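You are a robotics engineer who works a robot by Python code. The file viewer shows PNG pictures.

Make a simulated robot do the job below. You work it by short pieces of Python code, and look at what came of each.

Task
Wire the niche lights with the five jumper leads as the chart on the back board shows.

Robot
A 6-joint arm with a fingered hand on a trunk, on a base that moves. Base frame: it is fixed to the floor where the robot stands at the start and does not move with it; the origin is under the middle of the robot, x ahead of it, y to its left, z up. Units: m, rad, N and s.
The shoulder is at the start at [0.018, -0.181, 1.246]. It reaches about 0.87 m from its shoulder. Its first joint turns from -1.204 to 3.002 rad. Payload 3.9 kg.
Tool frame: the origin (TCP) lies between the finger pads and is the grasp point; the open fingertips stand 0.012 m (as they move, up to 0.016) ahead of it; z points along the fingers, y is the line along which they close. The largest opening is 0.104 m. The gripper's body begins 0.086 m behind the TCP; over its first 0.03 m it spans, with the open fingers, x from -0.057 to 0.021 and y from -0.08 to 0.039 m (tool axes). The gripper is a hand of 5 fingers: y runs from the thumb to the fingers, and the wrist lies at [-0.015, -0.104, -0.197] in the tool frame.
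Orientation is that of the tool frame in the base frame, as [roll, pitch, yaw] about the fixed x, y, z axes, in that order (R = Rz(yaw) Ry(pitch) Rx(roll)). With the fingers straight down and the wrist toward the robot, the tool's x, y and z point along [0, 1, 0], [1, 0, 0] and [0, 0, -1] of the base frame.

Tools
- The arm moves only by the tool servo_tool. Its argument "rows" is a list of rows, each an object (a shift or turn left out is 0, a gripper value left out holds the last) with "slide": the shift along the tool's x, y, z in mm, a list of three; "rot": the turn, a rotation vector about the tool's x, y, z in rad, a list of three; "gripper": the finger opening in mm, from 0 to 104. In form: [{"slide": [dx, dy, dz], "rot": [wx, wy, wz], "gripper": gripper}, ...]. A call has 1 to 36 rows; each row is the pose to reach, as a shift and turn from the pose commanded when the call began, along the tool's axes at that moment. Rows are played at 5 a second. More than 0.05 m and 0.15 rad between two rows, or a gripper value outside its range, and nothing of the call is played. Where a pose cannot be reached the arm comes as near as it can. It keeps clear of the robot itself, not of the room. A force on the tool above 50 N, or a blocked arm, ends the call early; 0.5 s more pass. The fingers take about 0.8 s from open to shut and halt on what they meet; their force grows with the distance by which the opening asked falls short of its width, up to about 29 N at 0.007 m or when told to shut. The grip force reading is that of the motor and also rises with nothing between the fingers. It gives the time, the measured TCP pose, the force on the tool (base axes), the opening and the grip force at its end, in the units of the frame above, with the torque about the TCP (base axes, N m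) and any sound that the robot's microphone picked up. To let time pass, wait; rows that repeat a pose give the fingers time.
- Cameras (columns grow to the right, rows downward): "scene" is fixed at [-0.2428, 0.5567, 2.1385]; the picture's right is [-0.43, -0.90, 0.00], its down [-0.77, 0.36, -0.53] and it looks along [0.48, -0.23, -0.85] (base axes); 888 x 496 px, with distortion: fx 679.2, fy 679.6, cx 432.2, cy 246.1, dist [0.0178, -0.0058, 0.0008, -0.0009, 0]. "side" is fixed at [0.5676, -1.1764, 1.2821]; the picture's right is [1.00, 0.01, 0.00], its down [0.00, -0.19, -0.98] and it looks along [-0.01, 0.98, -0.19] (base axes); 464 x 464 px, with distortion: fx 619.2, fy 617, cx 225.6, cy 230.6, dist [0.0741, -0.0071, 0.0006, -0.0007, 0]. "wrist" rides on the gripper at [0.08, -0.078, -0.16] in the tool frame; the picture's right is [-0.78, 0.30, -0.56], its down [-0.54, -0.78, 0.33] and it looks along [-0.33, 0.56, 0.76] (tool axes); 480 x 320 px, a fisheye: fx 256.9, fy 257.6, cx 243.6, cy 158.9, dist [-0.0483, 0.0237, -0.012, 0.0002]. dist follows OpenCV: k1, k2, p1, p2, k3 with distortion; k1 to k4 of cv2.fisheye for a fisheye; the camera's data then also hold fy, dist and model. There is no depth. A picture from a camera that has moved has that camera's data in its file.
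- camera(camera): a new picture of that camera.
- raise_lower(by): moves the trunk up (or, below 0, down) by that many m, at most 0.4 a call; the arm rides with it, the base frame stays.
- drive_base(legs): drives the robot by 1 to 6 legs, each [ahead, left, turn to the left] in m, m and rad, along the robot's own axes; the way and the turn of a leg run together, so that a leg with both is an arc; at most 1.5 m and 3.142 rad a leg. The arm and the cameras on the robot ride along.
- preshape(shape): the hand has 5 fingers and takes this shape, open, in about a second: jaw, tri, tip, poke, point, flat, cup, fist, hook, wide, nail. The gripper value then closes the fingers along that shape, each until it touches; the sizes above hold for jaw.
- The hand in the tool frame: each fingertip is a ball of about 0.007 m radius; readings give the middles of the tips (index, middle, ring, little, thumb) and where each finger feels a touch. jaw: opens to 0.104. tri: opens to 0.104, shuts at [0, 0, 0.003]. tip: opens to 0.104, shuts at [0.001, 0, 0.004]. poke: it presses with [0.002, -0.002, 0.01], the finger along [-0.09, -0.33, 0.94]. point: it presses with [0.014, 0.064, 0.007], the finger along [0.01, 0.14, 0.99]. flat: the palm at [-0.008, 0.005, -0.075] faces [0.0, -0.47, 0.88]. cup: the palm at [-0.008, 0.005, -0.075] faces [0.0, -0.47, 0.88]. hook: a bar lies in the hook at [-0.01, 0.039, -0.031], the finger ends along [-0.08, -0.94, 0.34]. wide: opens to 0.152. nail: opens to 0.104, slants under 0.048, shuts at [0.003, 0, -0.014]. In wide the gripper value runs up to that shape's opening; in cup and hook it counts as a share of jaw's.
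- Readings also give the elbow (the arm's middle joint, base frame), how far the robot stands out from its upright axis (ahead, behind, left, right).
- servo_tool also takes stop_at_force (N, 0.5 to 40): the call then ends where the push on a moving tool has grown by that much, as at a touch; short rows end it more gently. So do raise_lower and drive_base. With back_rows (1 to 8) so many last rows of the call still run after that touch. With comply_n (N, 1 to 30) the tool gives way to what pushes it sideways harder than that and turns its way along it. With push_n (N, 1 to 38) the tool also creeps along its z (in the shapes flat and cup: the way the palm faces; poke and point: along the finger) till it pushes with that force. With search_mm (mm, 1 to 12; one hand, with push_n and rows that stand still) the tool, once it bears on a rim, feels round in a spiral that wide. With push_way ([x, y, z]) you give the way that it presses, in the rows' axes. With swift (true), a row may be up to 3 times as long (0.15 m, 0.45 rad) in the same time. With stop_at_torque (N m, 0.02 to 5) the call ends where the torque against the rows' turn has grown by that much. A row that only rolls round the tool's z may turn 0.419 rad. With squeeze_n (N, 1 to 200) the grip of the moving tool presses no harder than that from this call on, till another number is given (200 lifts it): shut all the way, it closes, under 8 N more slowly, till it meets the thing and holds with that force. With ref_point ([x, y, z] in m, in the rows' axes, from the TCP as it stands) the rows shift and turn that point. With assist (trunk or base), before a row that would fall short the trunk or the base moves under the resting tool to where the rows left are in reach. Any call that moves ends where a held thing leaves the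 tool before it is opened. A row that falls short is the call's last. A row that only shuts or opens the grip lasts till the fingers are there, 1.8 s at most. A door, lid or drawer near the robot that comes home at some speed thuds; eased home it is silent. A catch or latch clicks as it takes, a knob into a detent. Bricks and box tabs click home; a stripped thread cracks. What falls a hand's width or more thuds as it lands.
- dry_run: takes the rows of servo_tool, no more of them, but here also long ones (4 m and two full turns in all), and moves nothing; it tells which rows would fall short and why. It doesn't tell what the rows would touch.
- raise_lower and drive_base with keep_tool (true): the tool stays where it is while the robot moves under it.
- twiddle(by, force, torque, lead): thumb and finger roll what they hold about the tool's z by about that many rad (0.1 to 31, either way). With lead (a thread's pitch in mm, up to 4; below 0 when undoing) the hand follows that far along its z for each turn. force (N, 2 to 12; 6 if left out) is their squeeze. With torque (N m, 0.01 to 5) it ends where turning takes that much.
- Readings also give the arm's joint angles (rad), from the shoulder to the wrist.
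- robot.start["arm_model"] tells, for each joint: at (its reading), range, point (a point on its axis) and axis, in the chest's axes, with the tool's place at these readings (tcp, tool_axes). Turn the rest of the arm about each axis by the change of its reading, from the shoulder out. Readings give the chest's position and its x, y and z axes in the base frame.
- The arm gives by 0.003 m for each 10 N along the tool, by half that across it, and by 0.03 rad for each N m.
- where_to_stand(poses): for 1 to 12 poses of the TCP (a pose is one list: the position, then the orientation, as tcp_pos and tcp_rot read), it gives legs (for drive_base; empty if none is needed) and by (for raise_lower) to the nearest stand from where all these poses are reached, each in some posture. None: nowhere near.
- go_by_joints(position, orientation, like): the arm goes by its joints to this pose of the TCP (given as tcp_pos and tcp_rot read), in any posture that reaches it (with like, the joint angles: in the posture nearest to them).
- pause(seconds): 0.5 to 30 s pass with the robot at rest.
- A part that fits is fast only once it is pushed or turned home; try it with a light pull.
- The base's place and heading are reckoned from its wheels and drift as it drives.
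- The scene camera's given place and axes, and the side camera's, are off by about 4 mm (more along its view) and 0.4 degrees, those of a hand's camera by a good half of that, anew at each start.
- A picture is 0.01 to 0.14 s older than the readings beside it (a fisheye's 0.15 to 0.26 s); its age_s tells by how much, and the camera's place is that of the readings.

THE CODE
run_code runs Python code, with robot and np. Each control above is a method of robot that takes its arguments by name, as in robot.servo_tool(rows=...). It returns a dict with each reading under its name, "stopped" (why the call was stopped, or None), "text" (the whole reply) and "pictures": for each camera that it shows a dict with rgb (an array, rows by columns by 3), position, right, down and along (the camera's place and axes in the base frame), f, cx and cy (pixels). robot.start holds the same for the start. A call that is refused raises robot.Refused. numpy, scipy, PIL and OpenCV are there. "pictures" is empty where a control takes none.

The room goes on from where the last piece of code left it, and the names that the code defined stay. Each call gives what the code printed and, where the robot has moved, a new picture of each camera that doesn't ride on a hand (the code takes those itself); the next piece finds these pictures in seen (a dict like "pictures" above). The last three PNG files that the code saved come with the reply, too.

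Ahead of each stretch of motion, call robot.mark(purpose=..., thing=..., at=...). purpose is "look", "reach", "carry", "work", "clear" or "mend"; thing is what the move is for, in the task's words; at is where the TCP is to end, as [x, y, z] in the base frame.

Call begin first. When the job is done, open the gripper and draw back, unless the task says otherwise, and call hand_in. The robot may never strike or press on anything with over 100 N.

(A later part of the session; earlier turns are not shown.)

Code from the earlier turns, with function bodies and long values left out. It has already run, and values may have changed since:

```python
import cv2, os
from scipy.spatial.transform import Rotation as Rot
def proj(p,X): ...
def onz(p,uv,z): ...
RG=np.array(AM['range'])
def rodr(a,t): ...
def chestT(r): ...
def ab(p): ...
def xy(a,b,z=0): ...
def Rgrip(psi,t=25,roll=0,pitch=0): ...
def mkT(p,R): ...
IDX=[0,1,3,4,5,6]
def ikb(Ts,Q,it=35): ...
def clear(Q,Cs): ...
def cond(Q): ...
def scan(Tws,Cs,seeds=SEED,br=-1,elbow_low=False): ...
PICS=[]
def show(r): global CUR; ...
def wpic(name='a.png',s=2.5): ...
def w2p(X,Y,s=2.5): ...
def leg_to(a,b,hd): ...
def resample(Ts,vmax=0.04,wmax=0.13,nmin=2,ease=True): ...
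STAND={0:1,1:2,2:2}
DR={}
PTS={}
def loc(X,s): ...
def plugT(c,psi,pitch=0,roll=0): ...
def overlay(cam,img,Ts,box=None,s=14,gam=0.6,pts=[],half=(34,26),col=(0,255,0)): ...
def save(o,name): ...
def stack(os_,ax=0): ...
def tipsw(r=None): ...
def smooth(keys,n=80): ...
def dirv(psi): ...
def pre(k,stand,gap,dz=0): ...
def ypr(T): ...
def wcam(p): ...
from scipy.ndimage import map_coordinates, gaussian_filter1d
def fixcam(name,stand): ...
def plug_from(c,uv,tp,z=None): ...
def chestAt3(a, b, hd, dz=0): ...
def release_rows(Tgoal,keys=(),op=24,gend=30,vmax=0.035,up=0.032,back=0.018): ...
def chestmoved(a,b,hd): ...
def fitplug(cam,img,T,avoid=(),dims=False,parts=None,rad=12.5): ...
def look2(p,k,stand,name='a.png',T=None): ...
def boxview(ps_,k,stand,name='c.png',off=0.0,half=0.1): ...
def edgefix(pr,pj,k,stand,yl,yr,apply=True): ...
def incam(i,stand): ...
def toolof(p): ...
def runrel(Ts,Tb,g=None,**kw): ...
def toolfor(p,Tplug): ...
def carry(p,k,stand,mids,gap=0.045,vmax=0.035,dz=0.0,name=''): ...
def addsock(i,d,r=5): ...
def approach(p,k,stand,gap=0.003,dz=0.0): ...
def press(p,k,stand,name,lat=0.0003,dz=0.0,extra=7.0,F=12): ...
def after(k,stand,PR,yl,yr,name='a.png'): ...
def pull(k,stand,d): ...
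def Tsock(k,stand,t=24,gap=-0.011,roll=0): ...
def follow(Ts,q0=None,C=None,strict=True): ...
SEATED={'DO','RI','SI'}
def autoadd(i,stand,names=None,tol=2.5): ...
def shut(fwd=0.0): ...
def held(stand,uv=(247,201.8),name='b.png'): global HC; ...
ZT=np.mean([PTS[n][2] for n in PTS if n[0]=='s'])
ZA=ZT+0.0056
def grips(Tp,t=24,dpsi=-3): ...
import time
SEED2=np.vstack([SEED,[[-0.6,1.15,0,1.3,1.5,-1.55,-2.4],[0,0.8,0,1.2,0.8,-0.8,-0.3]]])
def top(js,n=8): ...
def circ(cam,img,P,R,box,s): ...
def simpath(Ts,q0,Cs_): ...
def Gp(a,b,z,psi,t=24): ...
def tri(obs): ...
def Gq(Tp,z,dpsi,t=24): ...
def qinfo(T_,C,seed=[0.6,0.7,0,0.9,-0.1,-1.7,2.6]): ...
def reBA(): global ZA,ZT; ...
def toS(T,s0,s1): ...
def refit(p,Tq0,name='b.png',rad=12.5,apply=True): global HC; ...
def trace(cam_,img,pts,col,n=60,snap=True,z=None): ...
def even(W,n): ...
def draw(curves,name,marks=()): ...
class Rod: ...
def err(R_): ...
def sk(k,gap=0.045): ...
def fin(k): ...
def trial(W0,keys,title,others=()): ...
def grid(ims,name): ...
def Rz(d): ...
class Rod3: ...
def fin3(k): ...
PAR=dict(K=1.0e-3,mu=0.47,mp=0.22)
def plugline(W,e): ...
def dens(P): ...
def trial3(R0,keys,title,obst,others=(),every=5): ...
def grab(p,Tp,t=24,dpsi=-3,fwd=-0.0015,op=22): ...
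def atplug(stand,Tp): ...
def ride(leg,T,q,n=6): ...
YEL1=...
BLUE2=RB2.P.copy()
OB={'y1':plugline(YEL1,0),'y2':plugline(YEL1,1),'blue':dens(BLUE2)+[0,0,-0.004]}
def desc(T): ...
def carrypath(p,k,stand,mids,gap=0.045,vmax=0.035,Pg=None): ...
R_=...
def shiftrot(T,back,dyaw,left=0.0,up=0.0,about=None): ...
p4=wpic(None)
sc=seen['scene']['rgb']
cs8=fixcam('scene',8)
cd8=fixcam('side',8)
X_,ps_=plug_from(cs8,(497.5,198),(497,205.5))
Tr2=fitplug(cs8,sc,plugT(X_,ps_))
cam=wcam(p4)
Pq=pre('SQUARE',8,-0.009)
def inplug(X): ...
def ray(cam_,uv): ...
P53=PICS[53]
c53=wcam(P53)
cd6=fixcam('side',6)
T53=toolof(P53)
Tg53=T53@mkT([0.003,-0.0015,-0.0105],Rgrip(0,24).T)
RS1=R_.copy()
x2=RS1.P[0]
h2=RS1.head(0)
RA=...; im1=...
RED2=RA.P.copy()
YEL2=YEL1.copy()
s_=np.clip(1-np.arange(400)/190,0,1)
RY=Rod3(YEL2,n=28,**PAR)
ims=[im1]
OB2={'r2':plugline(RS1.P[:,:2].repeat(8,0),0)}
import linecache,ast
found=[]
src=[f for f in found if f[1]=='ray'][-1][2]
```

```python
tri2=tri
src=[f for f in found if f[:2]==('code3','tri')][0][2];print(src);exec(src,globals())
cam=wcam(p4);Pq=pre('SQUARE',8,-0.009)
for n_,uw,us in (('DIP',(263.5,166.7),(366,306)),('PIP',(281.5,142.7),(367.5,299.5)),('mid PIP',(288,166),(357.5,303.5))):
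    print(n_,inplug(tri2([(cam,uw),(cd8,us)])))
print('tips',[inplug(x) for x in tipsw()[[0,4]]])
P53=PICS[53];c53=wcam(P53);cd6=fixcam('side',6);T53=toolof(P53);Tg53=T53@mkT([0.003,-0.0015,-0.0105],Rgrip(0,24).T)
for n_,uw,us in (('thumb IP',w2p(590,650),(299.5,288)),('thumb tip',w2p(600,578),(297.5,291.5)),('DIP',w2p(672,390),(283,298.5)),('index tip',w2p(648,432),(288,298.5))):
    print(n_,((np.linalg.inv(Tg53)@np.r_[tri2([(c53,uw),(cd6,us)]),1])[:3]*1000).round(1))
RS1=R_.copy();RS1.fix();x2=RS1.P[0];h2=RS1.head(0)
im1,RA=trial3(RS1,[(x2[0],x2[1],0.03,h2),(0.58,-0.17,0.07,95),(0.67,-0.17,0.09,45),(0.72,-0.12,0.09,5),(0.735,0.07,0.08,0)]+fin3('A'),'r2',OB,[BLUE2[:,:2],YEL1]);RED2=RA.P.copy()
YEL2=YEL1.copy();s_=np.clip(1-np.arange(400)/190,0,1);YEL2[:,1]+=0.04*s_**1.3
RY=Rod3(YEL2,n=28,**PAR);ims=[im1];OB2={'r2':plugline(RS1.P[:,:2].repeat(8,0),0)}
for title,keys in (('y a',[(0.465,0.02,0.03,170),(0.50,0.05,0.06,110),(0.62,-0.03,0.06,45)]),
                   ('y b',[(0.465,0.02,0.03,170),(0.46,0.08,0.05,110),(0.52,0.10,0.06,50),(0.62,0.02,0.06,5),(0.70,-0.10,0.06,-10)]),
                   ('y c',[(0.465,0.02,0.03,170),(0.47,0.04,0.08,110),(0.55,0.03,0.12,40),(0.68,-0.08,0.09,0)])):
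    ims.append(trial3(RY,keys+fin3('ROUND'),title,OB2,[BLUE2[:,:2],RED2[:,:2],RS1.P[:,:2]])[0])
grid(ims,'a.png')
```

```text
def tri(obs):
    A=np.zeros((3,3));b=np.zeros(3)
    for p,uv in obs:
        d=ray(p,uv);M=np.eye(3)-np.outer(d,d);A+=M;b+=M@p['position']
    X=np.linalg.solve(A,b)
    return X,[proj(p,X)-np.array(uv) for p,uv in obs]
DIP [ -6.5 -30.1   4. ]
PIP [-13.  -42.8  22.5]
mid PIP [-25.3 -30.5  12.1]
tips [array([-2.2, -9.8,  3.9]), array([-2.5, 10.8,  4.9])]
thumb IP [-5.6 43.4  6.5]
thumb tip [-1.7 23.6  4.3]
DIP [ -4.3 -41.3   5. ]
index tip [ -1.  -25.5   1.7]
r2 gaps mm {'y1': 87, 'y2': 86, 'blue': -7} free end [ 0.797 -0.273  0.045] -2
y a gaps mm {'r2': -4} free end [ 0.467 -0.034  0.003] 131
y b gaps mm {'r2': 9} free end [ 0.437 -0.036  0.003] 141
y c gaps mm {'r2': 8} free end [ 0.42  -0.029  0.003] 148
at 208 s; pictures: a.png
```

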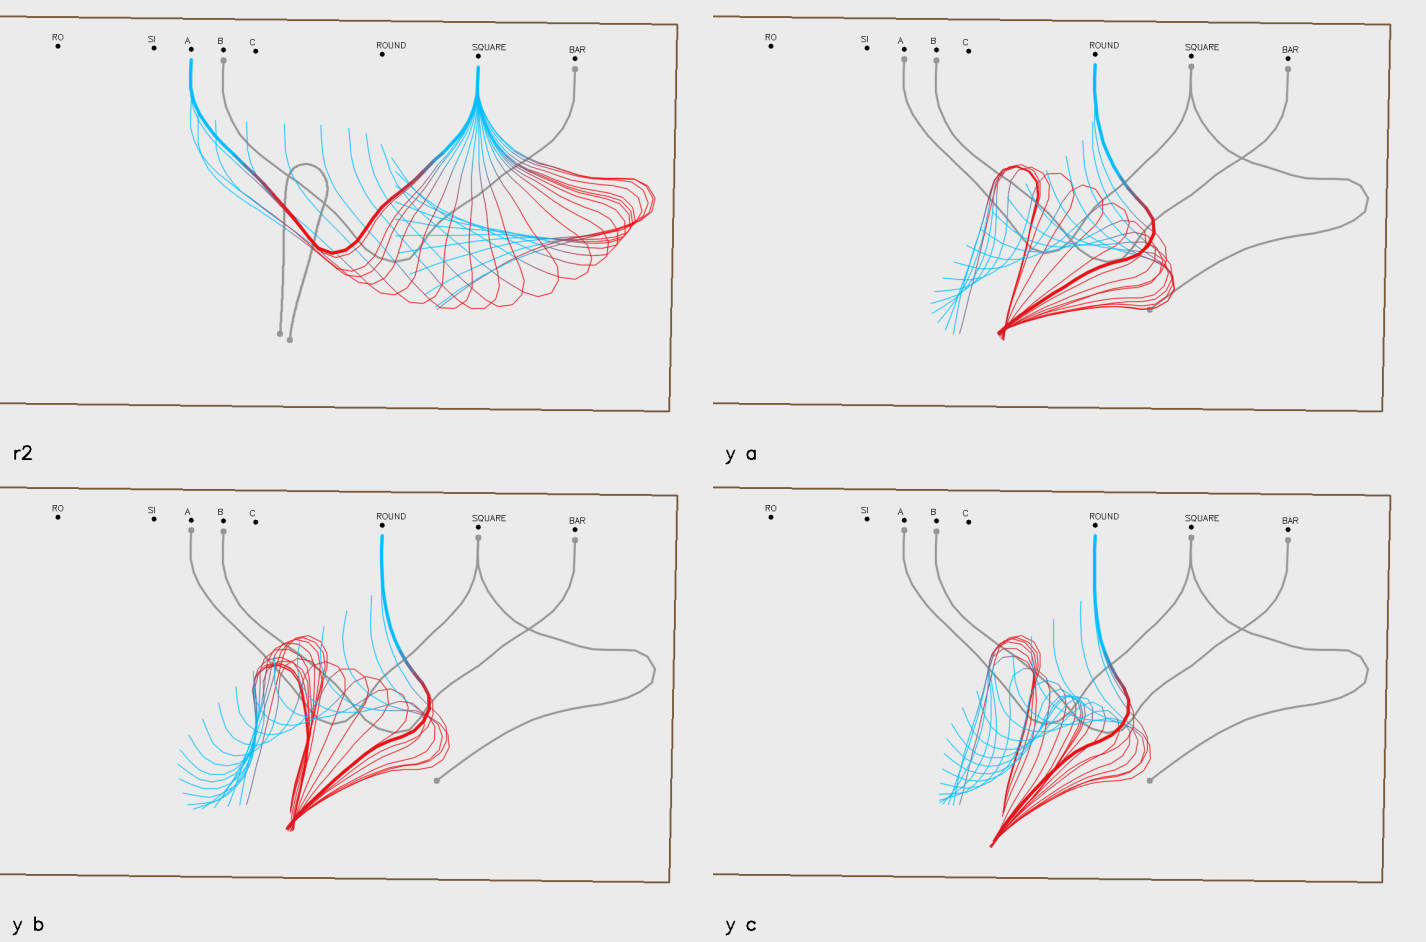

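```python
cam=wcam(p4)
print('thumb IP closed',inplug(onz(cam,(243,243),Pq[2,3]+0.0065)),'MCP',inplug(onz(cam,(264,252),Pq[2,3]+0.03)))
def rolled(P,deg):   # positive: index side up
    return P@mkT([0,0,0],Rot.from_euler('x',-deg,degrees=True).as_matrix())
HN=mkT([0.004,-0.0015,-0.0105],Rgrip(-3,24).T)   # nominal plug in tool
def toolnom(P): return P@np.linalg.inv(HN)
print(desc(toolnom(rolled(pre('A',8,0),14))))
Ty1=plugT(xy(0.465,0.012,ZA),25+172);Ty1s=plugT(xy(0.465,-0.035,ZA),25+178);y2n=plugT(xy(0.46,-0.045,ZA),25+133)
G=[(a,b,hd,dz) for a in (0.0,0.04,0.08,0.122) for b in np.arange(-0.2,0.46,0.04) for hd in range(-10,46,5) for dz in (-0.04,)]
Cs=np.array([chestAt3(*g) for g in G])
Tws=np.array([Gq(Tr2,0.005,-3),Gq(Tr2,0.04,-3),toolnom(rolled(pre('A',8,-0.018),14)),toolnom(rolled(pre('A',8,0.045),14)),Gq(Ty1,0.005,-3),Gq(Ty1s,0.02,-3),toolnom(pre('ROUND',8,-0.018)),toolnom(pre('ROUND',8,0.045)),Gq(y2n,0.005,-3),Gq(y2n,0.04,-3),toolnom(rolled(pre('C',8,-0.018),-22)),toolnom(rolled(pre('C',8,0.045),-22))])
names=['r2','h','A','h','y1','y1s','RD','h','y2','h','C','h']
t_=time.time();S_,Q_=scan(Tws,Cs,SEED2[[0,1,2,4,6]],-1);print(time.time()-t_)
S_=np.minimum(S_,(Q_[...,3]-0.2)*1.0)
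for js in ([0,1],[0,1,2,3],list(range(2,12)),list(range(12))):
    top(js,6);i=np.argmax(S_[:,js].min(1));print(Q_[i,js].round(2))
```

```text
thumb IP closed [-5.4 32.6  6.5] MCP [-15.1  41.1  30. ]
([0.795, 0.076, 0.047], -4, 'roll', 14, 't', 25)
19.806085109710693
['r2', 'h']
   [ 0.    0.04 10.   -0.04] [ 0.78  0.77 -9.   -9.   -0.18  0.03 -9.   -9.    0.17  0.2  -9.   -9.  ]
   [ 0.    0.   15.   -0.04] [ 0.82  0.75 -9.   -9.   -0.18  0.05 -9.   -9.    0.14  0.18 -9.   -9.  ]
   [ 0.    0.   10.   -0.04] [ 0.75  0.74 -9.   -9.   -0.34 -0.14 -9.   -9.   -0.1  -0.08 -9.   -9.  ]
   [ 0.    0.08 10.   -0.04] [ 0.76  0.74 -9.   -9.    0.01  0.04 -9.   -9.    0.35  0.41 -9.   -9.  ]
   [ 0.04  0.08  5.   -0.04] [ 0.73  0.73 -9.   -9.   -0.24 -0.03 -9.   -0.03  0.2   0.24 -9.   -9.  ]
   [ 0.04  0.12  5.   -0.04] [ 0.72  0.72 -9.   -9.   -0.02 -0.03 -9.    0.04  0.4   0.47 -9.    0.13]
[[ 0.14  0.73  0.    1.53  1.35 -1.23 -0.39]
 [ 0.12  0.8   0.    1.63  1.4  -1.24 -0.3 ]]
['r2', 'h', 'A', 'h']
   [ 0.12  0.32 20.   -0.04] [ 0.16  0.16  0.24  0.01  0.32  0.26  0.53  0.68 -9.   -9.    0.57  0.45]
   [ 0.08  0.28 30.   -0.04] [-0.02 -0.07  0.39  0.27 -9.   -9.    0.48  0.65 -9.   -9.    0.59  0.47]
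   [ 0.12  0.32 25.   -0.04] [ 0.13 -0.11  0.31  0.2  -9.   -9.    0.61  0.68 -9.   -9.    0.55  0.48]
   [ 0.12  0.32 15.   -0.04] [ 0.17  0.25  0.25 -0.14  0.54  0.49  0.37  0.71 -9.   -9.    0.6   0.46]
   [ 0.08  0.28 25.   -0.04] [ 0.21 -0.21  0.19  0.13  0.36  0.28  0.33  0.67 -9.   -9.    0.63  0.46]
   [ 0.12  0.32 10.   -0.04] [ 0.14  0.27  0.21 -0.22  0.42  0.3   0.11  0.62  0.22 -9.    0.55  0.38]
[[-0.21  1.23  0.    0.55  2.33 -1.43 -1.39]
 [-0.56  1.39  0.    0.71  2.7  -1.33 -1.41]
 [ 0.69  0.16  0.    0.75 -0.87 -1.4   2.15]
 [ 0.45  0.14  0.    1.15 -0.85 -1.54  2.05]]
['A', 'h', 'y1', 'y1s', 'RD', 'h', 'y2', 'h', 'C', 'h']
   [  0.    -0.2  -10.    -0.04] [-0.52 -0.51 -9.   -9.   -9.   -9.   -9.   -9.   -9.   -9.   -9.   -9.  ]
   [ 0.   -0.2  -5.   -0.04] [-0.59 -0.56 -9.   -9.   -9.   -9.   -9.   -9.   -9.   -9.   -9.   -9.  ]
   [ 0.   -0.2   0.   -0.04] [-0.67 -0.63 -9.   -9.   -9.   -9.   -9.   -9.   -9.   -9.   -9.   -9.  ]
   [ 0.   -0.2   5.   -0.04] [-0.53 -0.55 -9.   -9.   -9.   -9.   -9.   -9.   -9.   -9.   -9.   -9.  ]
   [ 0.   -0.2  10.   -0.04] [-0.25 -0.24 -9.   -9.   -9.   -0.04 -9.   -9.   -9.   -9.   -9.   -9.  ]
   [ 0.   -0.2  15.   -0.04] [ 0.02  0.05 -9.   -9.   -0.11 -0.18 -9.   -9.   -0.8  -9.   -9.   -9.  ]
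[[ 1.83 -0.4   0.    0.03 -0.92 -1.33 -2.78]
 [ 1.28 -0.4   0.    0.28 -1.12 -1.68  3.  ]
 [ 0.87 -0.4   0.    0.49  0.35 -1.38 -0.91]
 [ 1.01 -0.4   0.    0.3   0.44 -1.42 -1.06]
 [ 1.63 -0.4   0.    0.03 -1.08 -1.04  3.01]
 [ 1.62 -0.4   0.    0.03 -1.07 -1.09  3.02]
 [ 0.3  -0.4   0.    1.38 -0.07 -1.45 -0.58]
 [ 0.31 -0.4   0.    1.51 -0.15 -1.58 -0.58]
 [ 0.9  -0.4   0.    0.53 -0.83 -1.22  2.43]
 [ 0.88 -0.4   0.    0.53 -0.85 -1.36  2.47]]
['r2', 'h', 'A', 'h', 'y1', 'y1s', 'RD', 'h', 'y2', 'h', 'C', 'h']
   [  0.    -0.2  -10.    -0.04] [-0.52 -0.51 -9.   -9.   -9.   -9.   -9.   -9.   -9.   -9.   -9.   -9.  ]
   [ 0.   -0.2  -5.   -0.04] [-0.59 -0.56 -9.   -9.   -9.   -9.   -9.   -9.   -9.   -9.   -9.   -9.  ]
   [ 0.   -0.2   0.   -0.04] [-0.67 -0.63 -9.   -9.   -9.   -9.   -9.   -9.   -9.   -9.   -9.   -9.  ]
   [ 0.   -0.2   5.   -0.04] [-0.53 -0.55 -9.   -9.   -9.   -9.   -9.   -9.   -9.   -9.   -9.   -9.  ]
   [ 0.   -0.2  10.   -0.04] [-0.25 -0.24 -9.   -9.   -9.   -0.04 -9.   -9.   -9.   -9.   -9.   -9.  ]
   [ 0.   -0.2  15.   -0.04] [ 0.02  0.05 -9.   -9.   -0.11 -0.18 -9.   -9.   -0.8  -9.   -9.   -9.  ]
[[ 0.43 -0.35  0.    1.37  0.37 -1.49 -0.51]
 [ 0.44 -0.37  0.    1.46  0.34 -1.58 -0.47]
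 [ 1.83 -0.4   0.    0.03 -0.92 -1.33 -2.78]
 [ 1.28 -0.4   0.    0.28 -1.12 -1.68  3.  ]
 [ 0.87 -0.4   0.    0.49  0.35 -1.38 -0.91]
 [ 1.01 -0.4   0.    0.3   0.44 -1.42 -1.06]
 [ 1.63 -0.4   0.    0.03 -1.08 -1.04  3.01]
 [ 1.62 -0.4   0.    0.03 -1.07 -1.09  3.02]
 [ 0.3  -0.4   0.    1.38 -0.07 -1.45 -0.58]
 [ 0.31 -0.4   0.    1.51 -0.15 -1.58 -0.58]
 [ 0.9  -0.4   0.    0.53 -0.83 -1.22  2.43]
 [ 0.88 -0.4   0.    0.53 -0.85 -1.36  2.47]]
at 208 s; pictures: none, as the robot has not moved
```

```python
for js in ([2,3],[2,3,4,5,6,7],list(range(4,12)),[4,5,6,7],[8,9,10,11]):
    top(js,5)
m=S_[:,:2].min(1)
print([(tuple(np.round(G[i][:3],2)),round(m[i],2)) for i in np.argsort([np.hypot(g[0]-0.052,g[1]+0.072)+0.005*abs(g[2]-25) for g in G])[:60] if m[i]>0.35][:12])
```

```text
['A', 'h']
   [ 0.12  0.44 25.   -0.04] [-9.   -9.    0.61  0.49  0.18  0.26 -9.    0.49 -9.   -9.    0.55  0.54]
   [ 0.08  0.4  30.   -0.04] [-9.   -9.    0.48  0.48  0.07  0.24 -9.    0.45 -9.   -9.    0.45  0.56]
   [ 0.08  0.44 35.   -0.04] [-9.   -9.    0.59  0.48 -0.03  0.24 -9.    0.28 -9.   -9.    0.33  0.15]
   [ 0.08  0.44 30.   -0.04] [-9.   -9.    0.46  0.53  0.28  0.26 -9.    0.26 -0.17 -9.    0.26  0.49]
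   [ 0.08  0.36 30.   -0.04] [-9.   -9.    0.48  0.45 -9.   -0.1  -9.    0.54 -9.   -9.    0.57  0.63]
['A', 'h', 'y1', 'y1s', 'RD', 'h']
   [ 0.12  0.36 20.   -0.04] [-9.   -9.    0.32  0.17  0.3   0.28  0.34  0.75 -9.   -9.    0.63  0.51]
   [ 0.08  0.28 25.   -0.04] [ 0.21 -0.21  0.19  0.13  0.36  0.28  0.33  0.67 -9.   -9.    0.63  0.46]
   [ 0.08  0.24 25.   -0.04] [-0.17 -9.    0.02  0.04  0.44  0.33  0.46  0.6  -9.   -9.    0.59  0.42]
   [ 0.12  0.32 20.   -0.04] [ 0.16  0.16  0.24  0.01  0.32  0.26  0.53  0.68 -9.   -9.    0.57  0.45]
   [ 0.08  0.2  30.   -0.04] [-9.   -9.    0.13  0.06  0.29  0.    0.66  0.5  -9.   -9.    0.52  0.36]
['y1', 'y1s', 'RD', 'h', 'y2', 'h', 'C', 'h']
   [ 0.04 -0.04 40.   -0.04] [-9.   -9.   -9.   -9.    0.59  0.56  0.44  0.32  0.33  0.25  0.28  0.31]
   [ 0.04  0.   35.   -0.04] [-9.   -9.   -9.   -9.    0.6   0.6   0.36  0.39  0.35  0.27  0.25  0.27]
   [ 0.04 -0.08 45.   -0.04] [-9.   -9.   -9.   -9.    0.57  0.54  0.49  0.26  0.32  0.24  0.28  0.35]
   [ 0.04  0.04 30.   -0.04] [-9.   -9.   -9.   -9.    0.53  0.55  0.23  0.44  0.39  0.29  0.16  0.25]
   [ 0.08 -0.08 45.   -0.04] [-9.   -9.   -9.   -9.    0.45  0.41  0.33  0.16  0.24  0.15  0.43  0.2 ]
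['y1', 'y1s', 'RD', 'h']
   [ 0.12  0.24 15.   -0.04] [ 0.18 -9.    0.2  -0.28  0.6   0.55  0.59  0.53 -9.   -9.    0.37  0.23]
   [ 0.12  0.28 15.   -0.04] [ 0.33  0.06  0.26 -0.24  0.59  0.53  0.51  0.64 -9.   -9.    0.49  0.41]
   [ 0.08  0.16 25.   -0.04] [-9.   -9.   -9.    0.07  0.61  0.52  0.57  0.49 -9.   -9.    0.51  0.33]
   [ 0.08  0.12 25.   -0.04] [-9.   -9.   -9.    0.22  0.57  0.61  0.58  0.45  0.07 -9.    0.44  0.17]
   [ 0.12  0.2  20.   -0.04] [-9.   -9.    0.26 -0.29  0.55  0.45  0.59  0.49 -9.   -9.    0.35  0.27]
['y2', 'h', 'C', 'h']
   [ 0.12  0.36  5.   -0.04] [-9.   -9.   -0.05 -0.17  0.22  0.08 -9.    0.57  0.48  0.28  0.37  0.38]
   [ 0.04 -0.04 40.   -0.04] [-9.   -9.   -9.   -9.    0.59  0.56  0.44  0.32  0.33  0.25  0.28  0.31]
   [ 0.04  0.   35.   -0.04] [-9.   -9.   -9.   -9.    0.6   0.6   0.36  0.39  0.35  0.27  0.25  0.27]
   [ 0.04 -0.08 45.   -0.04] [-9.   -9.   -9.   -9.    0.57  0.54  0.49  0.26  0.32  0.24  0.28  0.35]
   [ 0.12  0.32  5.   -0.04] [-9.    0.27 -9.   -0.2   0.23  0.11 -9.    0.54  0.48  0.25  0.47  0.22]
[((np.float64(0.04), np.float64(-0.08), np.float64(20.0)), np.float64(0.46)), ((np.float64(0.04), np.float64(-0.12), np.float64(25.0)), np.float64(0.4)), ((np.float64(0.0), np.float64(-0.08), np.float64(25.0)), np.float64(0.55)), ((np.float64(0.04), np.float64(-0.04), np.float64(20.0)), np.float64(0.44)), ((np.float64(0.04), np.float64(-0.08), np.float64(15.0)), np.float64(0.51)), ((np.float64(0.0), np.float64(-0.12), np.float64(25.0)), np.float64(0.52)), ((np.float64(0.04), np.float64(-0.12), np.float64(20.0)), np.float64(0.44)), ((np.float64(0.0), np.float64(-0.08), np.float64(20.0)), np.float64(0.6)), ((np.float64(0.08), np.float64(-0.08), np.float64(15.0)), np.float64(0.38)), ((np.float64(0.04), np.float64(-0.04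), np.float64(15.0)), np.float64(0.55)), ((np.float64(0.0), np.float64(-0.04), np.float64(20.0)), np.float64(0.64)), ((np.float64(0.04), np.float64(-0.16), np.float64(25.0)), np.float64(0.38))]
at 208 s; pictures: none, as the robot has not moved
```

```python
sc=seen['scene']['rgb'];cs8=fixcam('scene',8)
c69=wcam(PICS[69]);Y=[]
for uv,tp in (((388,255),(340,267)),((380,284),(330,289))):
    X_,ps_=plug_from(c69,w2p(*uv),w2p(*tp));Tq=plugT(X_,ps_);Y.append(Tq);print(ab(X_),ps_-25)
for uv,tp in (((455,258.5),(462,264)),((461,256.5),(466.5,263))):
    X_,ps_=plug_from(cs8,uv,tp);print('scene',ab(X_),ps_-25)
save(stack([overlay(c69,PICS[69]['rgb'],Y,(125,85,245,130),9,gam=.9)]),'a.png')
ky=[(0.47,0.012,0.03,167),(0.49,0.055,0.055,110),(0.55,0.05,0.06,62),(0.63,-0.02,0.06,25),(0.70,-0.11,0.06,3)]
RY=Rod3(YEL2,n=28,**PAR)
im1,RY1=trial3(RY,ky+fin3('ROUND'),'y1',OB2,[BLUE2[:,:2],RS1.P[:,:2]])
RY2=RY1.copy();RY2.fix();x2=RY2.P[0];h2=RY2.head(0)
kc=[(x2[0],x2[1],0.03,h2),(0.53,-0.03,0.06,100),(0.62,-0.02,0.07,55),(0.70,0.0,0.07,15)]
im2,RY3=trial3(RY2,kc+fin3('C'),'y2',OB2,[BLUE2[:,:2],RS1.P[:,:2]])
grid([im1,im2],'b.png')
def keyT(k): return toolnom(plugT(xy(k[0],k[1]-0.009,ZT+k[2]),k[3]+25))
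pY1=resample(smooth([keyT((0.47,0.012,0.005,167))]+[keyT(k) for k in ky]+[toolnom(pre('ROUND',8,0.045)),toolnom(pre('ROUND',8,-0.018))]),vmax=0.02,wmax=0.1)
pY2=resample(smooth([keyT((x2[0],x2[1],0.005,h2))]+[keyT(k) for k in kc]+[toolnom(rolled(pre('C',8,0.045),-22)),toolnom(rolled(pre('C',8,-0.018),-22))]),vmax=0.02,wmax=0.1)
for ST in ((0.04,0.0,35),(0.04,-0.04,40),(0.02,0.0,40),(0.04,0.03,32),(0.0,0.04,38),(0.02,0.06,35),(0.0,0.0,45)):
    C=chestmoved(*ST)
    for nm,pt in (('y1',pY1),('y2',pY2)):
        d,Qs=simpath(pt,[0,0.7,0,1.9,1.2,-1.3,-0.3],C);print(ST,nm,{k:float(v) for k,v in d.items()},Qs[-1].round(2))
```

```text
[ 0.4652 -0.0288  0.8439] -180.73649223243336
[ 0.4583 -0.0438  0.8439] -192.47943627153018
scene [ 0.4652 -0.035   0.8439] -184.75643946148247
scene [ 0.4578 -0.0474  0.8439] -196.7118684933942
y1 gaps mm {'r2': 6} free end [ 0.463 -0.031  0.003] 132
y2 gaps mm {'r2': 58} free end [ 0.8   -0.154  0.045] -2
(0.04, 0.0, 35) y1 {'err': 0.0, 'mg': 0.26, 'cond': 0.051, 'self': -0.083, 'room': 0.052, 'step': 0.15} [ 0.78  0.37  0.    0.62 -0.5  -1.39  2.23]
(0.04, 0.0, 35) y2 {'err': 0.0, 'mg': 0.26, 'cond': 0.029, 'self': -0.013, 'room': 0.061, 'step': 0.21} [ 0.94  0.22  0.    0.54 -0.29 -1.35  2.34]
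(0.04, -0.04, 40) y1 {'err': 0.0, 'mg': 0.2, 'cond': 0.057, 'self': -0.085, 'room': 0.052, 'step': 0.14} [ 0.73  0.4   0.    0.69 -0.45 -1.47  2.27]
(0.04, -0.04, 40) y2 {'err': 0.0, 'mg': 0.23, 'cond': 0.035, 'self': -0.007, 'room': 0.061, 'step': 0.17} [ 0.92  0.26  0.    0.56 -0.27 -1.38  2.39]
(0.02, 0.0, 40) y1 {'err': 0.0, 'mg': 0.24, 'cond': 0.042, 'self': -0.022, 'room': 0.052, 'step': 0.17} [ 0.79  0.47  0.    0.54 -0.44 -1.35  2.25]
(0.02, 0.0, 40) y2 {'err': 0.0477, 'mg': 0.18, 'cond': 0.001, 'self': 0.02, 'room': 0.073, 'step': 0.73} [ 0.97  0.32  0.    0.46 -0.23 -1.31  2.34]
(0.04, 0.03, 32) y1 {'err': 0.0, 'mg': 0.25, 'cond': 0.047, 'self': -0.072, 'room': 0.052, 'step': 0.16} [ 0.82  0.36  0.    0.56 -0.51 -1.34  2.21]
(0.04, 0.03, 32) y2 {'err': 0.0, 'mg': 0.29, 'cond': 0.017, 'self': -0.013, 'room': 0.063, 'step': 0.28} [ 0.95  0.21  0.    0.53 -0.29 -1.33  2.3 ]
(0.0, 0.04, 38) y1 {'err': 0.0074, 'mg': 0.0, 'cond': 0.003, 'self': 0.014, 'room': 0.058, 'step': 0.32} [ 1.16  0.48  0.    0.03 -0.65 -0.97  2.37]
(0.0, 0.04, 38) y2 {'err': 0.2563, 'mg': 0.0, 'cond': 0.0, 'self': 0.136, 'room': 0.058, 'step': 0.46} [-1.15  2.57  0.    1.03  2.35 -0.56  2.71]
(0.02, 0.06, 35) y1 {'err': 0.0, 'mg': 0.26, 'cond': 0.031, 'self': 0.004, 'room': 0.055, 'step': 0.21} [ 0.86  0.46  0.    0.42 -0.47 -1.23  2.21]
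(0.02, 0.06, 35) y2 {'err': 0.2027, 'mg': 0.0, 'cond': 0.0, 'self': 0.136, 'room': 0.052, 'step': 0.46} [-1.15  2.57  0.    1.03  2.35 -0.54  2.74]
(0.0, 0.0, 45) y1 {'err': 0.5597, 'mg': 0.0, 'cond': 0.006, 'self': 0.115, 'room': 0.091, 'step': 0.46} [-1.15  2.57  0.    1.62  2.86  0.98  0.37]
(0.0, 0.0, 45) y2 {'err': 0.2532, 'mg': 0.0, 'cond': 0.001, 'self': 0.107, 'room': 0.052, 'step': 0.6} [-1.15  2.57  0.    0.96  2.38 -0.62  2.74]
at 208 s; pictures: a.png, b.png
```

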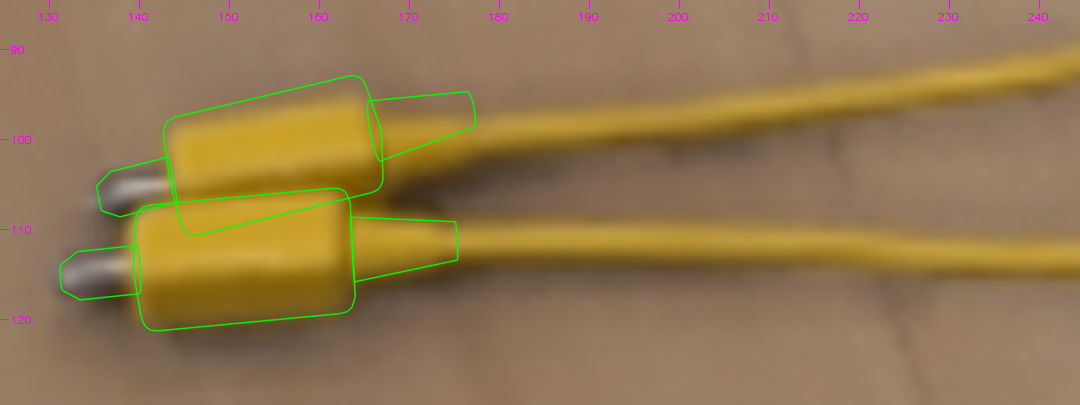

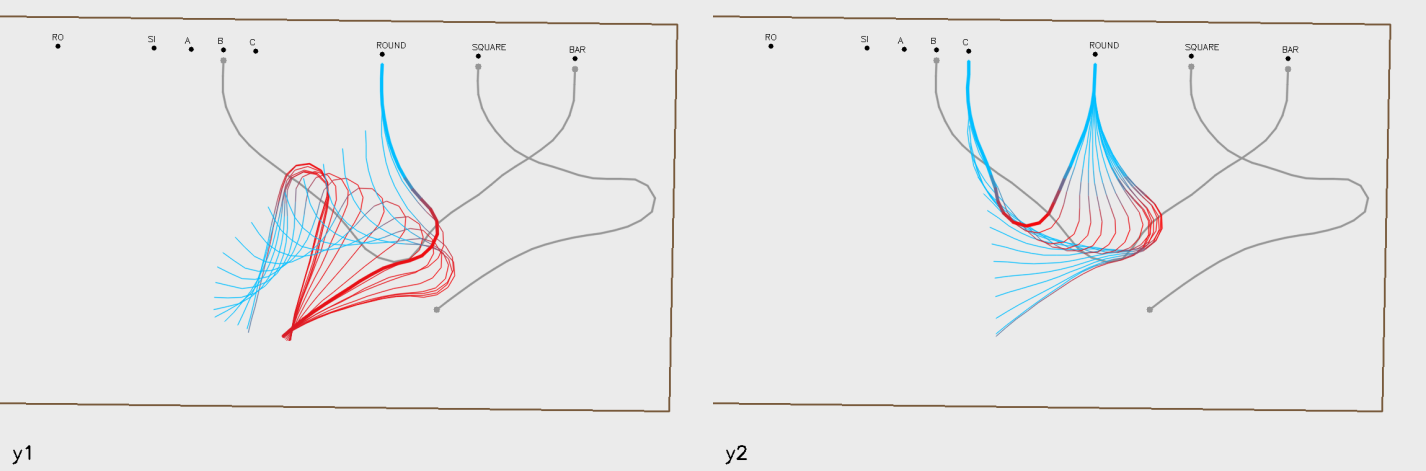

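```python
def score(Q,Cs_,e):
    mg=np.minimum(Q-RG[:,0],RG[:,1]-Q)[:,IDX].min(1);c1,c2=clear(Q,Cs_)
    s=np.minimum(np.minimum(mg,cond(Q)*10),np.minimum(c1*8,c2*10+0.05));s=np.minimum(s,Q[:,3]-0.2);s[(e>1.5e-3)|(Q[:,5]>0)]=-9;return s
def pathscore(path,Cs_,seeds):
    S0_,Q=scan(np.array(path[:1]),Cs_,seeds,-1);Q=Q[:,0];s=S0_[:,0].copy();Ci=np.linalg.inv(Cs_)
    for T in path[1:]:
        ok=s>-0.3
        if not ok.any(): break
        Qn,e=ikb(Ci[ok]@T,Q[ok],7);sn=score(Qn,Cs_[ok],e);sn[np.abs(Qn-Q[ok]).max(1)>0.5]=-9;s[ok]=np.minimum(s[ok],sn);Q[ok]=Qn
    return s
def vary(keys,d,w): return [(k[0]+d[0]*x,k[1]+d[1]*x,k[2],k[3]) for k,x in zip(keys,w)]
G=[(a,b,hd,dz) for a in (0.02,0.05,0.085,0.122) for b in np.arange(-0.12,0.41,0.04) for hd in range(0,51,5) for dz in (-0.04,0.02)]
Cs=np.array([chestAt3(*g) for g in G]);t_=time.time();RES={}
for d in ((0,0),(0.03,-0.03),(0.04,-0.07),(0.07,-0.04)):
    k=vary(ky,d,(0,0.7,1,0.7,0.3))
    pt=resample(smooth([keyT((0.47,0.012,0.005,167))]+[keyT(x) for x in k]+[toolnom(pre('ROUND',8,0.045)),toolnom(pre('ROUND',8,-0.018))]),vmax=0.035,wmax=0.16,ease=False)
    RES['y1',d]=pathscore(pt,Cs,SEED2[[1,6]])
for d in ((0,0),(0.03,-0.03),(0.0,-0.05),(0.04,0.02)):
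    k=vary(kc,d,(0,0.8,1,0.5))
    pt=resample(smooth([keyT((x2[0],x2[1],0.005,h2))]+[keyT(x) for x in k]+[toolnom(rolled(pre('C',8,0.045),-22)),toolnom(rolled(pre('C',8,-0.018),-22))]),vmax=0.035,wmax=0.16,ease=False)
    RES['y2',d]=pathscore(pt,Cs,SEED2[[1,6]])
print(time.time()-t_)
for k,s in RES.items(): print(k,[(tuple(float(x) for x in np.round(G[i],2)),float(s[i].round(2))) for i in np.argsort(-s)[:3]])
m1=np.max([s for k,s in RES.items() if k[0]=='y1'],0);m2=np.max([s for k,s in RES.items() if k[0]=='y2'],0)
for i in np.argsort(-np.minimum(m1,m2))[:8]: print(np.round(G[i],2),[float(s[i].round(2)) for s in RES.values()])
```

```text
18.88891100883484
('y1', (0, 0)) [((0.08, 0.16, 30.0, 0.02), 0.25), ((0.05, 0.08, 40.0, 0.02), 0.2), ((0.12, 0.24, 15.0, 0.02), 0.17)]
('y1', (0.03, -0.03)) [((0.05, 0.08, 40.0, 0.02), 0.32), ((0.05, 0.04, 45.0, 0.02), 0.31), ((0.05, 0.0, 50.0, 0.02), 0.28)]
('y1', (0.04, -0.07)) [((0.08, 0.12, 30.0, 0.02), 0.38), ((0.08, 0.08, 35.0, 0.02), 0.36), ((0.12, 0.2, 20.0, 0.02), 0.35)]
('y1', (0.07, -0.04)) [((0.05, 0.08, 40.0, 0.02), 0.32), ((0.05, 0.0, 45.0, 0.02), 0.31), ((0.05, 0.04, 40.0, 0.02), 0.31)]
('y2', (0, 0)) [((0.05, -0.04, 50.0, 0.02), 0.25), ((0.05, 0.0, 45.0, 0.02), 0.22), ((0.05, 0.04, 40.0, 0.02), 0.19)]
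('y2', (0.03, -0.03)) [((0.12, 0.32, 10.0, 0.02), 0.26), ((0.08, -0.04, 50.0, 0.02), 0.21), ((0.05, -0.04, 50.0, 0.02), 0.21)]
('y2', (0.0, -0.05)) [((0.05, -0.08, 50.0, 0.02), 0.17), ((0.05, -0.04, 45.0, 0.02), 0.17), ((0.05, 0.0, 40.0, 0.02), 0.13)]
('y2', (0.04, 0.02)) [((0.05, -0.04, 50.0, 0.02), 0.27), ((0.05, 0.0, 45.0, 0.02), 0.23), ((0.08, -0.04, 50.0, 0.02), 0.2)]
[ 0.05 -0.04 50.    0.02] [-0.15, 0.16, 0.27, 0.29, 0.25, 0.21, -9.0, 0.27]
[ 0.05  0.   45.    0.02] [-0.13, 0.18, 0.33, 0.31, 0.22, 0.15, -9.0, 0.23]
[ 0.08 -0.04 50.    0.02] [-0.35, 0.0, 0.2, 0.21, 0.17, 0.21, 0.11, 0.2]
[ 0.05  0.04 40.    0.02] [-0.09, 0.2, 0.31, 0.31, 0.19, -9.0, -9.0, 0.19]
[ 0.05 -0.08 50.    0.02] [-0.34, -0.04, 0.19, 0.16, 0.12, 0.17, 0.17, 0.14]
[ 0.05 -0.04 45.    0.02] [-0.3, -0.04, 0.2, 0.15, 0.07, 0.16, 0.17, 0.08]
[ 0.08  0.   45.    0.02] [-0.34, 0.04, 0.26, 0.23, 0.15, -9.0, -9.0, 0.16]
[ 0.12  0.   45.    0.02] [-0.49, -0.2, 0.19, 0.13, 0.04, 0.13, -9.0, 0.06]
at 208 s; pictures: none, as the robot has not moved
```

```python
ST=(0.05,-0.02,47);DZ=0.06
Cnow=chestT(CUR);Cnew=chestAt3(*ST,-0.04+DZ)@np.linalg.inv(chestAt3(0.052,-0.072,25.4,-0.04))@Cnow
H=Gp(0.535,-0.012,ZT+0.135,25+168)
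print(qinfo(H,Cnew,[-0.2,0.9,0,2,1.3,-1,0]))
Hn=Cnow@np.linalg.inv(Cnew)@H;print(desc(Hn))
keys=[Gp(0.735,-0.268,ZT+0.092,25+22),Gp(0.68,-0.235,ZT+0.092,25+68),Gp(0.60,-0.225,ZT+0.085,25+112)]
path,rows=release_rows(Hn,keys,op=24,gend=24,up=0.034,back=0.02,vmax=0.04)
for r_ in rows[-8:]: r_['gripper']=60.0
Qs=follow(path,strict=False);print(len(rows))
print(robot.dry_run(rows=rows)['text'][:100])
pt=resample(smooth([H,Gp(0.52,-0.003,ZT+0.05,25+172),Gp(0.52,-0.003,ZT+0.022,25+172),Gp(0.50,0.04,ZT+0.022,25+170),Gp(0.47,0.012,ZT+0.009,25+164)]),vmax=0.02)
print(simpath(pt,Qs[-1],Cnew)[0])
```

```text
ok m0.60 j4 1.92
([0.503, -0.245, 0.066], 146, 'roll', -1, 't', 25)
follow: n 26 err 0.0 margin 0.48 cond 0.016 self 0.047 room 0.094 maxstep 0.26 q_end [-0.52  1.53  0.    1.92  2.14 -0.62 -0.55]
26
every row is in reach
fingertips at the last pose, as now bent (base frame): [[0.557, 0.0, 0.905], [
{'err': np.float64(0.0), 'mg': np.float64(0.59), 'cond': np.float64(0.025), 'self': np.float64(0.105), 'room': np.float64(0.081), 'step': np.float64(0.16)}
at 208 s; pictures: scene, side
```

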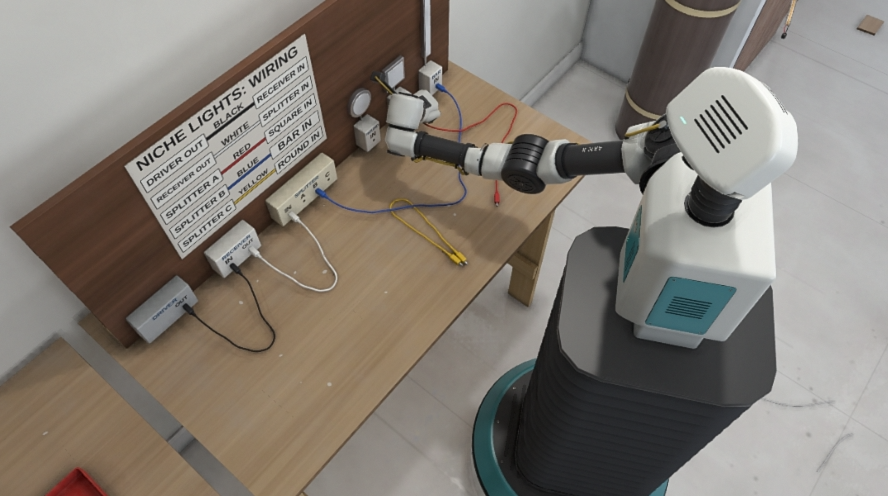

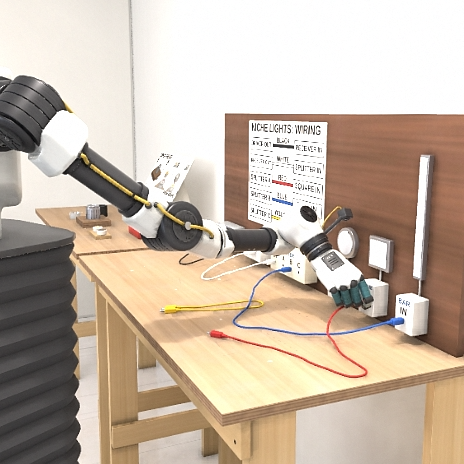

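```python
H=Gp(0.56,0.008,ZT+0.128,25+167);Hn=Cnow@np.linalg.inv(Cnew)@H;print(desc(Hn))
keys=[Gp(0.735,-0.268,ZT+0.092,25+22),Gp(0.685,-0.24,ZT+0.092,25+68),Gp(0.615,-0.228,ZT+0.082,25+112)]
path,rows=release_rows(Hn,keys,op=24,gend=24,up=0.034,back=0.02,vmax=0.04)
for r_ in rows[-8:]: r_['gripper']=60.0
Qs=follow(path);assert cond(Qs).min()>0.03
d=robot.dry_run(rows=rows);assert 'every row' in d['text']
robot.mark(purpose="reach",thing="yellow lead's first plug",at=[float(x) for x in Gp(0.47,0.012,ZT+0.009,25+164)[:3,3]])
r=robot.servo_tool(rows=rows,squeeze_n=14);show(r);assert r['stopped'] is None
r=robot.raise_lower(by=DZ);show(r)
r=robot.drive_base(legs=[leg_to(*ST)]);show(r)
p=wpic('a.png');i=len(PICS)-1;autoadd(i,9,tol=6);print(r['fingertips'])
cam=wcam(p);print({n:(proj(cam,loc(PTS[n],8))*2.5).round(0).tolist() for n in PTS if 0<proj(cam,loc(PTS[n],8))[0]<480 and 0<proj(cam,loc(PTS[n],8))[1]<320})
```

```text
([0.533, -0.235, 0.058], 145, 'roll', -1, 't', 25)
follow: n 26 err 0.0 margin 0.48 cond 0.047 self 0.047 room 0.094 maxstep 0.2 q_end [-0.23  1.18  0.    1.84  1.75 -0.96 -0.36]
t 215.3 stop None | abz [ 0.5267 -0.2329  0.8832] F abz [-0.1 -0.4  0.2] open 0.0601 gf 0.2 
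   q [-0.246, 1.19, 0.0, 1.871, 1.742, -0.937, -0.332] base [0.0776, -0.0435, 0.88]
    ["joints allow a turn about the tool's z of: [1.571, -1.047]"]
t 216.7 stop None | abz [ 0.5271 -0.2335  0.9425] F abz [ 0.4  1.3 -0.2] open 0.0601 gf 0.0 
   q [-0.229, 1.157, 0.0, 1.852, 1.719, -0.977, -0.332] base [0.0776, -0.0435, 0.88]
t 218.7 stop None | abz [0.5535 0.0098 0.9423] F abz [ 0.1  0.  -0.1] open 0.0601 gf 0.1 
   q [-0.229, 1.161, 0.0, 1.855, 1.719, -0.976, -0.328] base [0.0539, 0.0127, 1.268]
pic 78
78 [('s11', [0.3, -0.4], 'ok'), ('s4', [-0.1, -0.1], 'ok'), ('s5', [-0.0, -0.1], 'ok'), ('s6', [-0.4, -0.9], 'ok')]
[[-0.0003, 0.0373, -0.0048], [-0.0073, -0.0042, -0.049], [-0.025, -0.007, -0.0549], [-0.0358, -0.0075, -0.0613], [-0.0003, -0.038, -0.006]]
{'A': [1045.0, 491.0], 'B': [1055.0, 555.0], 'C': [1063.0, 623.0], 'DO': [931.0, 135.0], 'RI': [970.0, 228.0], 'RO': [988.0, 279.0], 'SI': [1030.0, 423.0], 's1': [798.0, 355.0], 's11': [540.0, 119.0], 's2': [858.0, 319.0], 's3': [899.0, 266.0], 's4': [873.0, 211.0], 's5': [694.0, 138.0], 's6': [557.0, 377.0]}
at 219 s; pictures: scene, side, a.png
```

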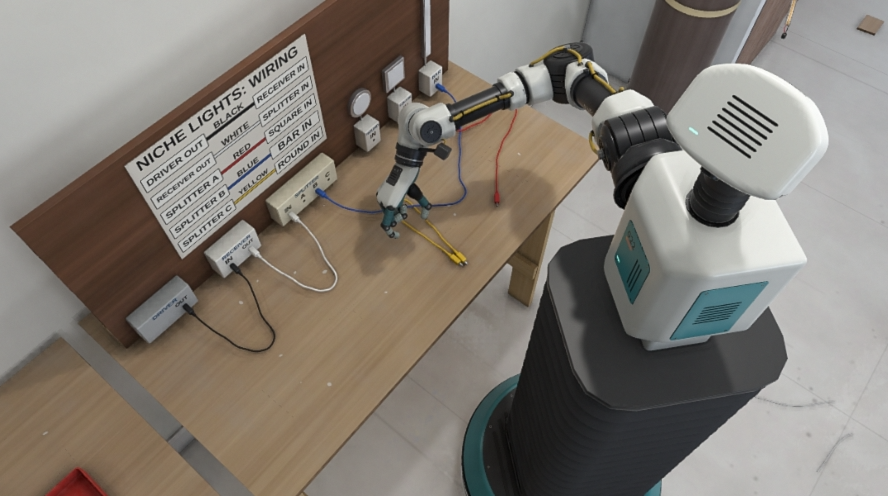

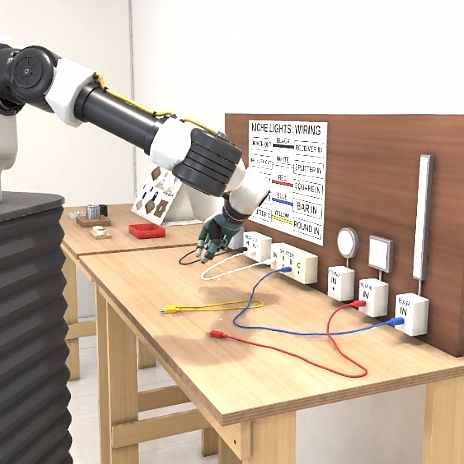

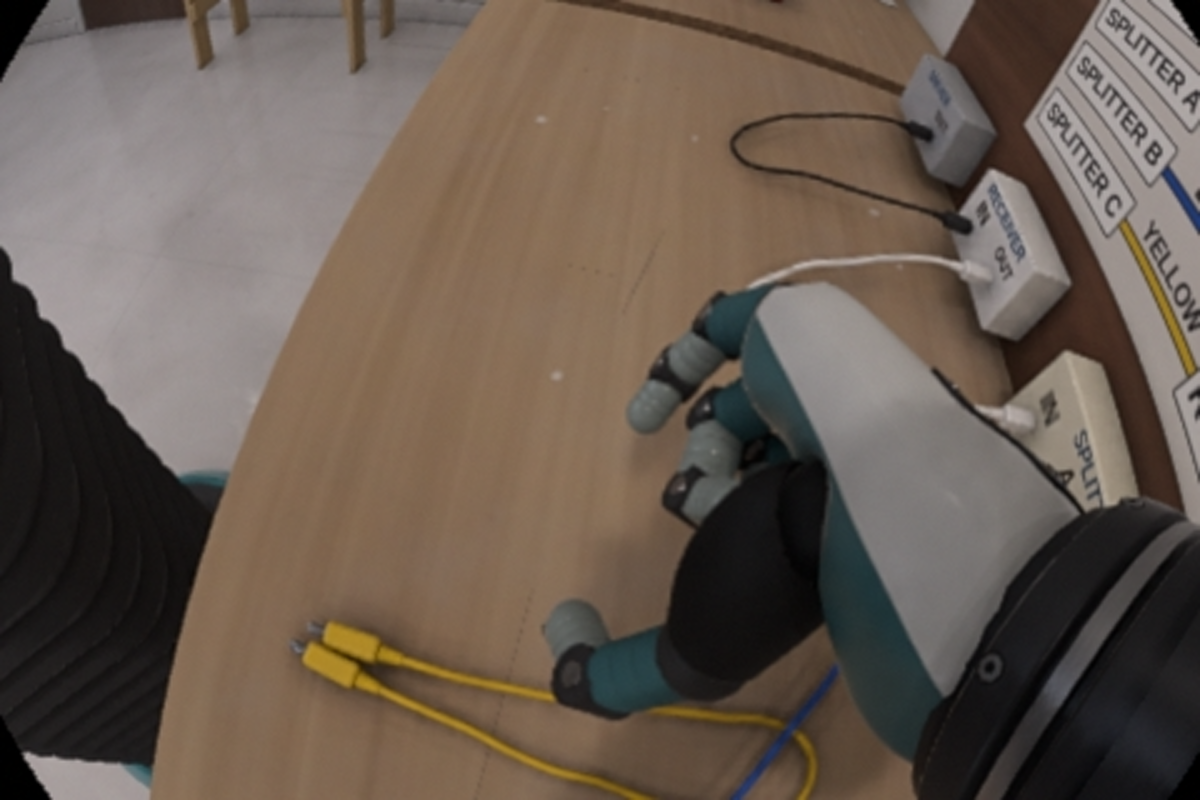

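```python
reBA();cam=wcam(p);print(DR[8],DR[9])
Y=[]
for uv,tp in (((351,642),(309,628)),((330,663),(291,646))):
    X_,ps_=plug_from(cam,w2p(*uv),w2p(*tp));Y.append(plugT(X_,ps_));print(ab(X_),ps_-25)
def snap(img,uv,d=(0,1)):
    f=img.astype(float);m=cv2.GaussianBlur(f[...,1]-1.4*f[...,2],(0,0),0.7);o=np.linspace(-4,4,33);S=np.array(uv)+o[:,None]*np.array(d)
    v=map_coordinates(m,[S[:,1],S[:,0]],order=1);w=np.clip(v-(v.max()+v.min())/2,0,None);return (S*w[:,None]).sum(0)/w.sum()
c1=np.array([ab(onz(cam,snap(p['rgb'],w2p(*u)),ZT+z)) for u,z in (((410,663),.004),((450,676),.003),((500,688),.002),((540,696),.002))])
c2=np.array([ab(onz(cam,snap(p['rgb'],w2p(*u)),ZT+z)) for u,z in (((390,695),.004),((430,712),.003),((480,735),.002),((530,760),.002))])
print(c1.round(4));print(c2.round(4))
save(overlay(cam,p['rgb'],Y,(105,235,245,315),8,gam=.9),'a.png')
cs9=fixcam('scene',9)
for uv,tp in (((455,258.5),(462,264)),((461,256.5),(466.5,263))):
    X_,ps_=plug_from(cs9,uv,tp);print('scene',ab(X_),ps_-25)
```

```text
table z 0.8383 socket z 0.8831
[ 0.0024 -0.0003  0.0116] [ 0.005  -0.0028  0.0153]
[ 0.4624 -0.0309  0.8439] -184.3759831947551
[ 0.4548 -0.0425  0.8439] -188.62830833043031
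[[ 0.4895 -0.034   0.8423]
 [ 0.5073 -0.0359  0.8413]
 [ 0.5292 -0.0369  0.8403]
 [ 0.5466 -0.0383  0.8403]]
[[ 0.4831 -0.0497  0.8423]
 [ 0.5012 -0.0542  0.8413]
 [ 0.5234 -0.0601  0.8403]
 [ 0.5456 -0.0684  0.8403]]
scene [ 0.4639 -0.0333  0.8439] -184.96854667604157
scene [ 0.4565 -0.0458  0.8439] -196.9241854540795
at 219 s; pictures: a.png
```

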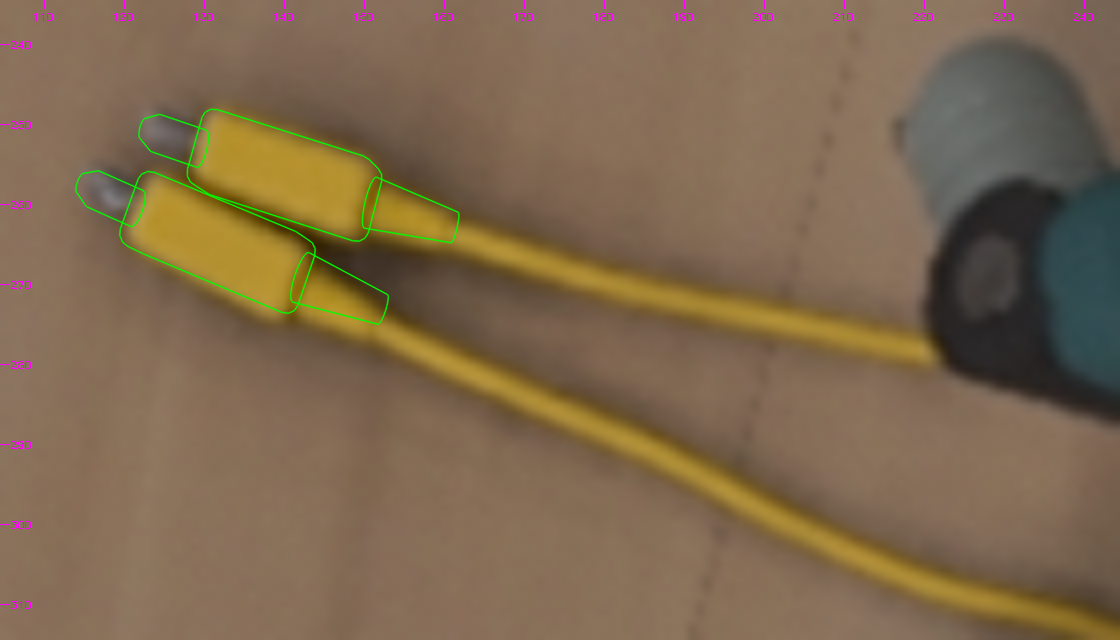

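```python
th_=np.array(CUR['fingertips'][4])
def Tthumb(a,b,z,hd=172):
    R=Rgrip(25+hd,24);R=rodr(dirv(25+hd),np.radians(-3))@R
    return mkT(xy(a,b,ZT+z)-R@th_,R)
T_=Tthumb(0.522,-0.0485,0.011);print('index, thumb over table',((np.array(CUR['fingertips'])[[0,4]]@T_[:3,:3].T+T_[:3,3])[:,2]-ZT).round(4))
Tb=toolof(p)
pth=resample(smooth([Tb,Tthumb(0.526,-0.046,0.05),Tthumb(0.522,-0.0485,0.026)]),vmax=0.02,ease=False)+[Tthumb(0.522,-0.0485,z) for z in (0.019,0.014,0.0115,0.0095,0.0075,0.0055)]
follow(pth)
robot.mark(purpose="mend",thing="part the yellow lead's two touching plugs",at=[float(x) for x in Tthumb(0.49,0.0,0.011)[:3,3]])
n1=len(pth)-6
r=runrel(pth,Tb,stop_at_force=2);print((tipsw()[[0,4]]-[0,0,ZT]).round(4)[:,2],ab(tipsw()[4]))
p=wpic('a.png');autoadd(len(PICS)-1,9,tol=3.5)
```

```text
index, thumb over table [0.0138 0.011 ]
follow: n 11 err 0.0 margin 0.69 cond 0.051 self 0.136 room 0.085 maxstep 0.1 q_end [-0.23  0.88  0.    1.64  1.65 -1.05 -0.71]
t 224.0 stop stopped in row 10: the force on the tool changed by as much as was asked; the commanded pose now lies on the row's line, as far along as the tool got | abz [ 0.5262 -0.011   0.8467] F abz [-0.3 -0.1  2.1] open 0.0604 gf 0.0 
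   q [-0.244, 0.906, 0.0, 1.676, 1.658, -1.031, -0.675] base [0.0539, 0.0127, 1.268]
    ['touch: [-, -, -, -, [-0.0017, -0.0368, 0.0043]]', "joints allow a turn about the tool's z of: [2.269, -1.047]", "stopped in row 10: the force on the tool changed by as much as was asked; the commanded pose now lies on the row's line, as far along as the tool got"]
[0.0147 0.0116] [ 0.5235 -0.0492  0.8499]
pic 79
79 [('A', [1.4, 1.1], 'ok'), ('s1', [-0.4, -1.9], 'ok'), ('s11', [1.1, -0.2], 'ok'), ('s2', [1.2, 0.4], 'ok'), ('s3', [1.3, 0.4], 'ok'), ('s4', [1.2, 0.2], 'ok'), ('s5', [1.2, -0.1], 'ok'), ('s6', [1.3, 0.1], 'ok')]
at 224 s; pictures: scene, side, a.png
```

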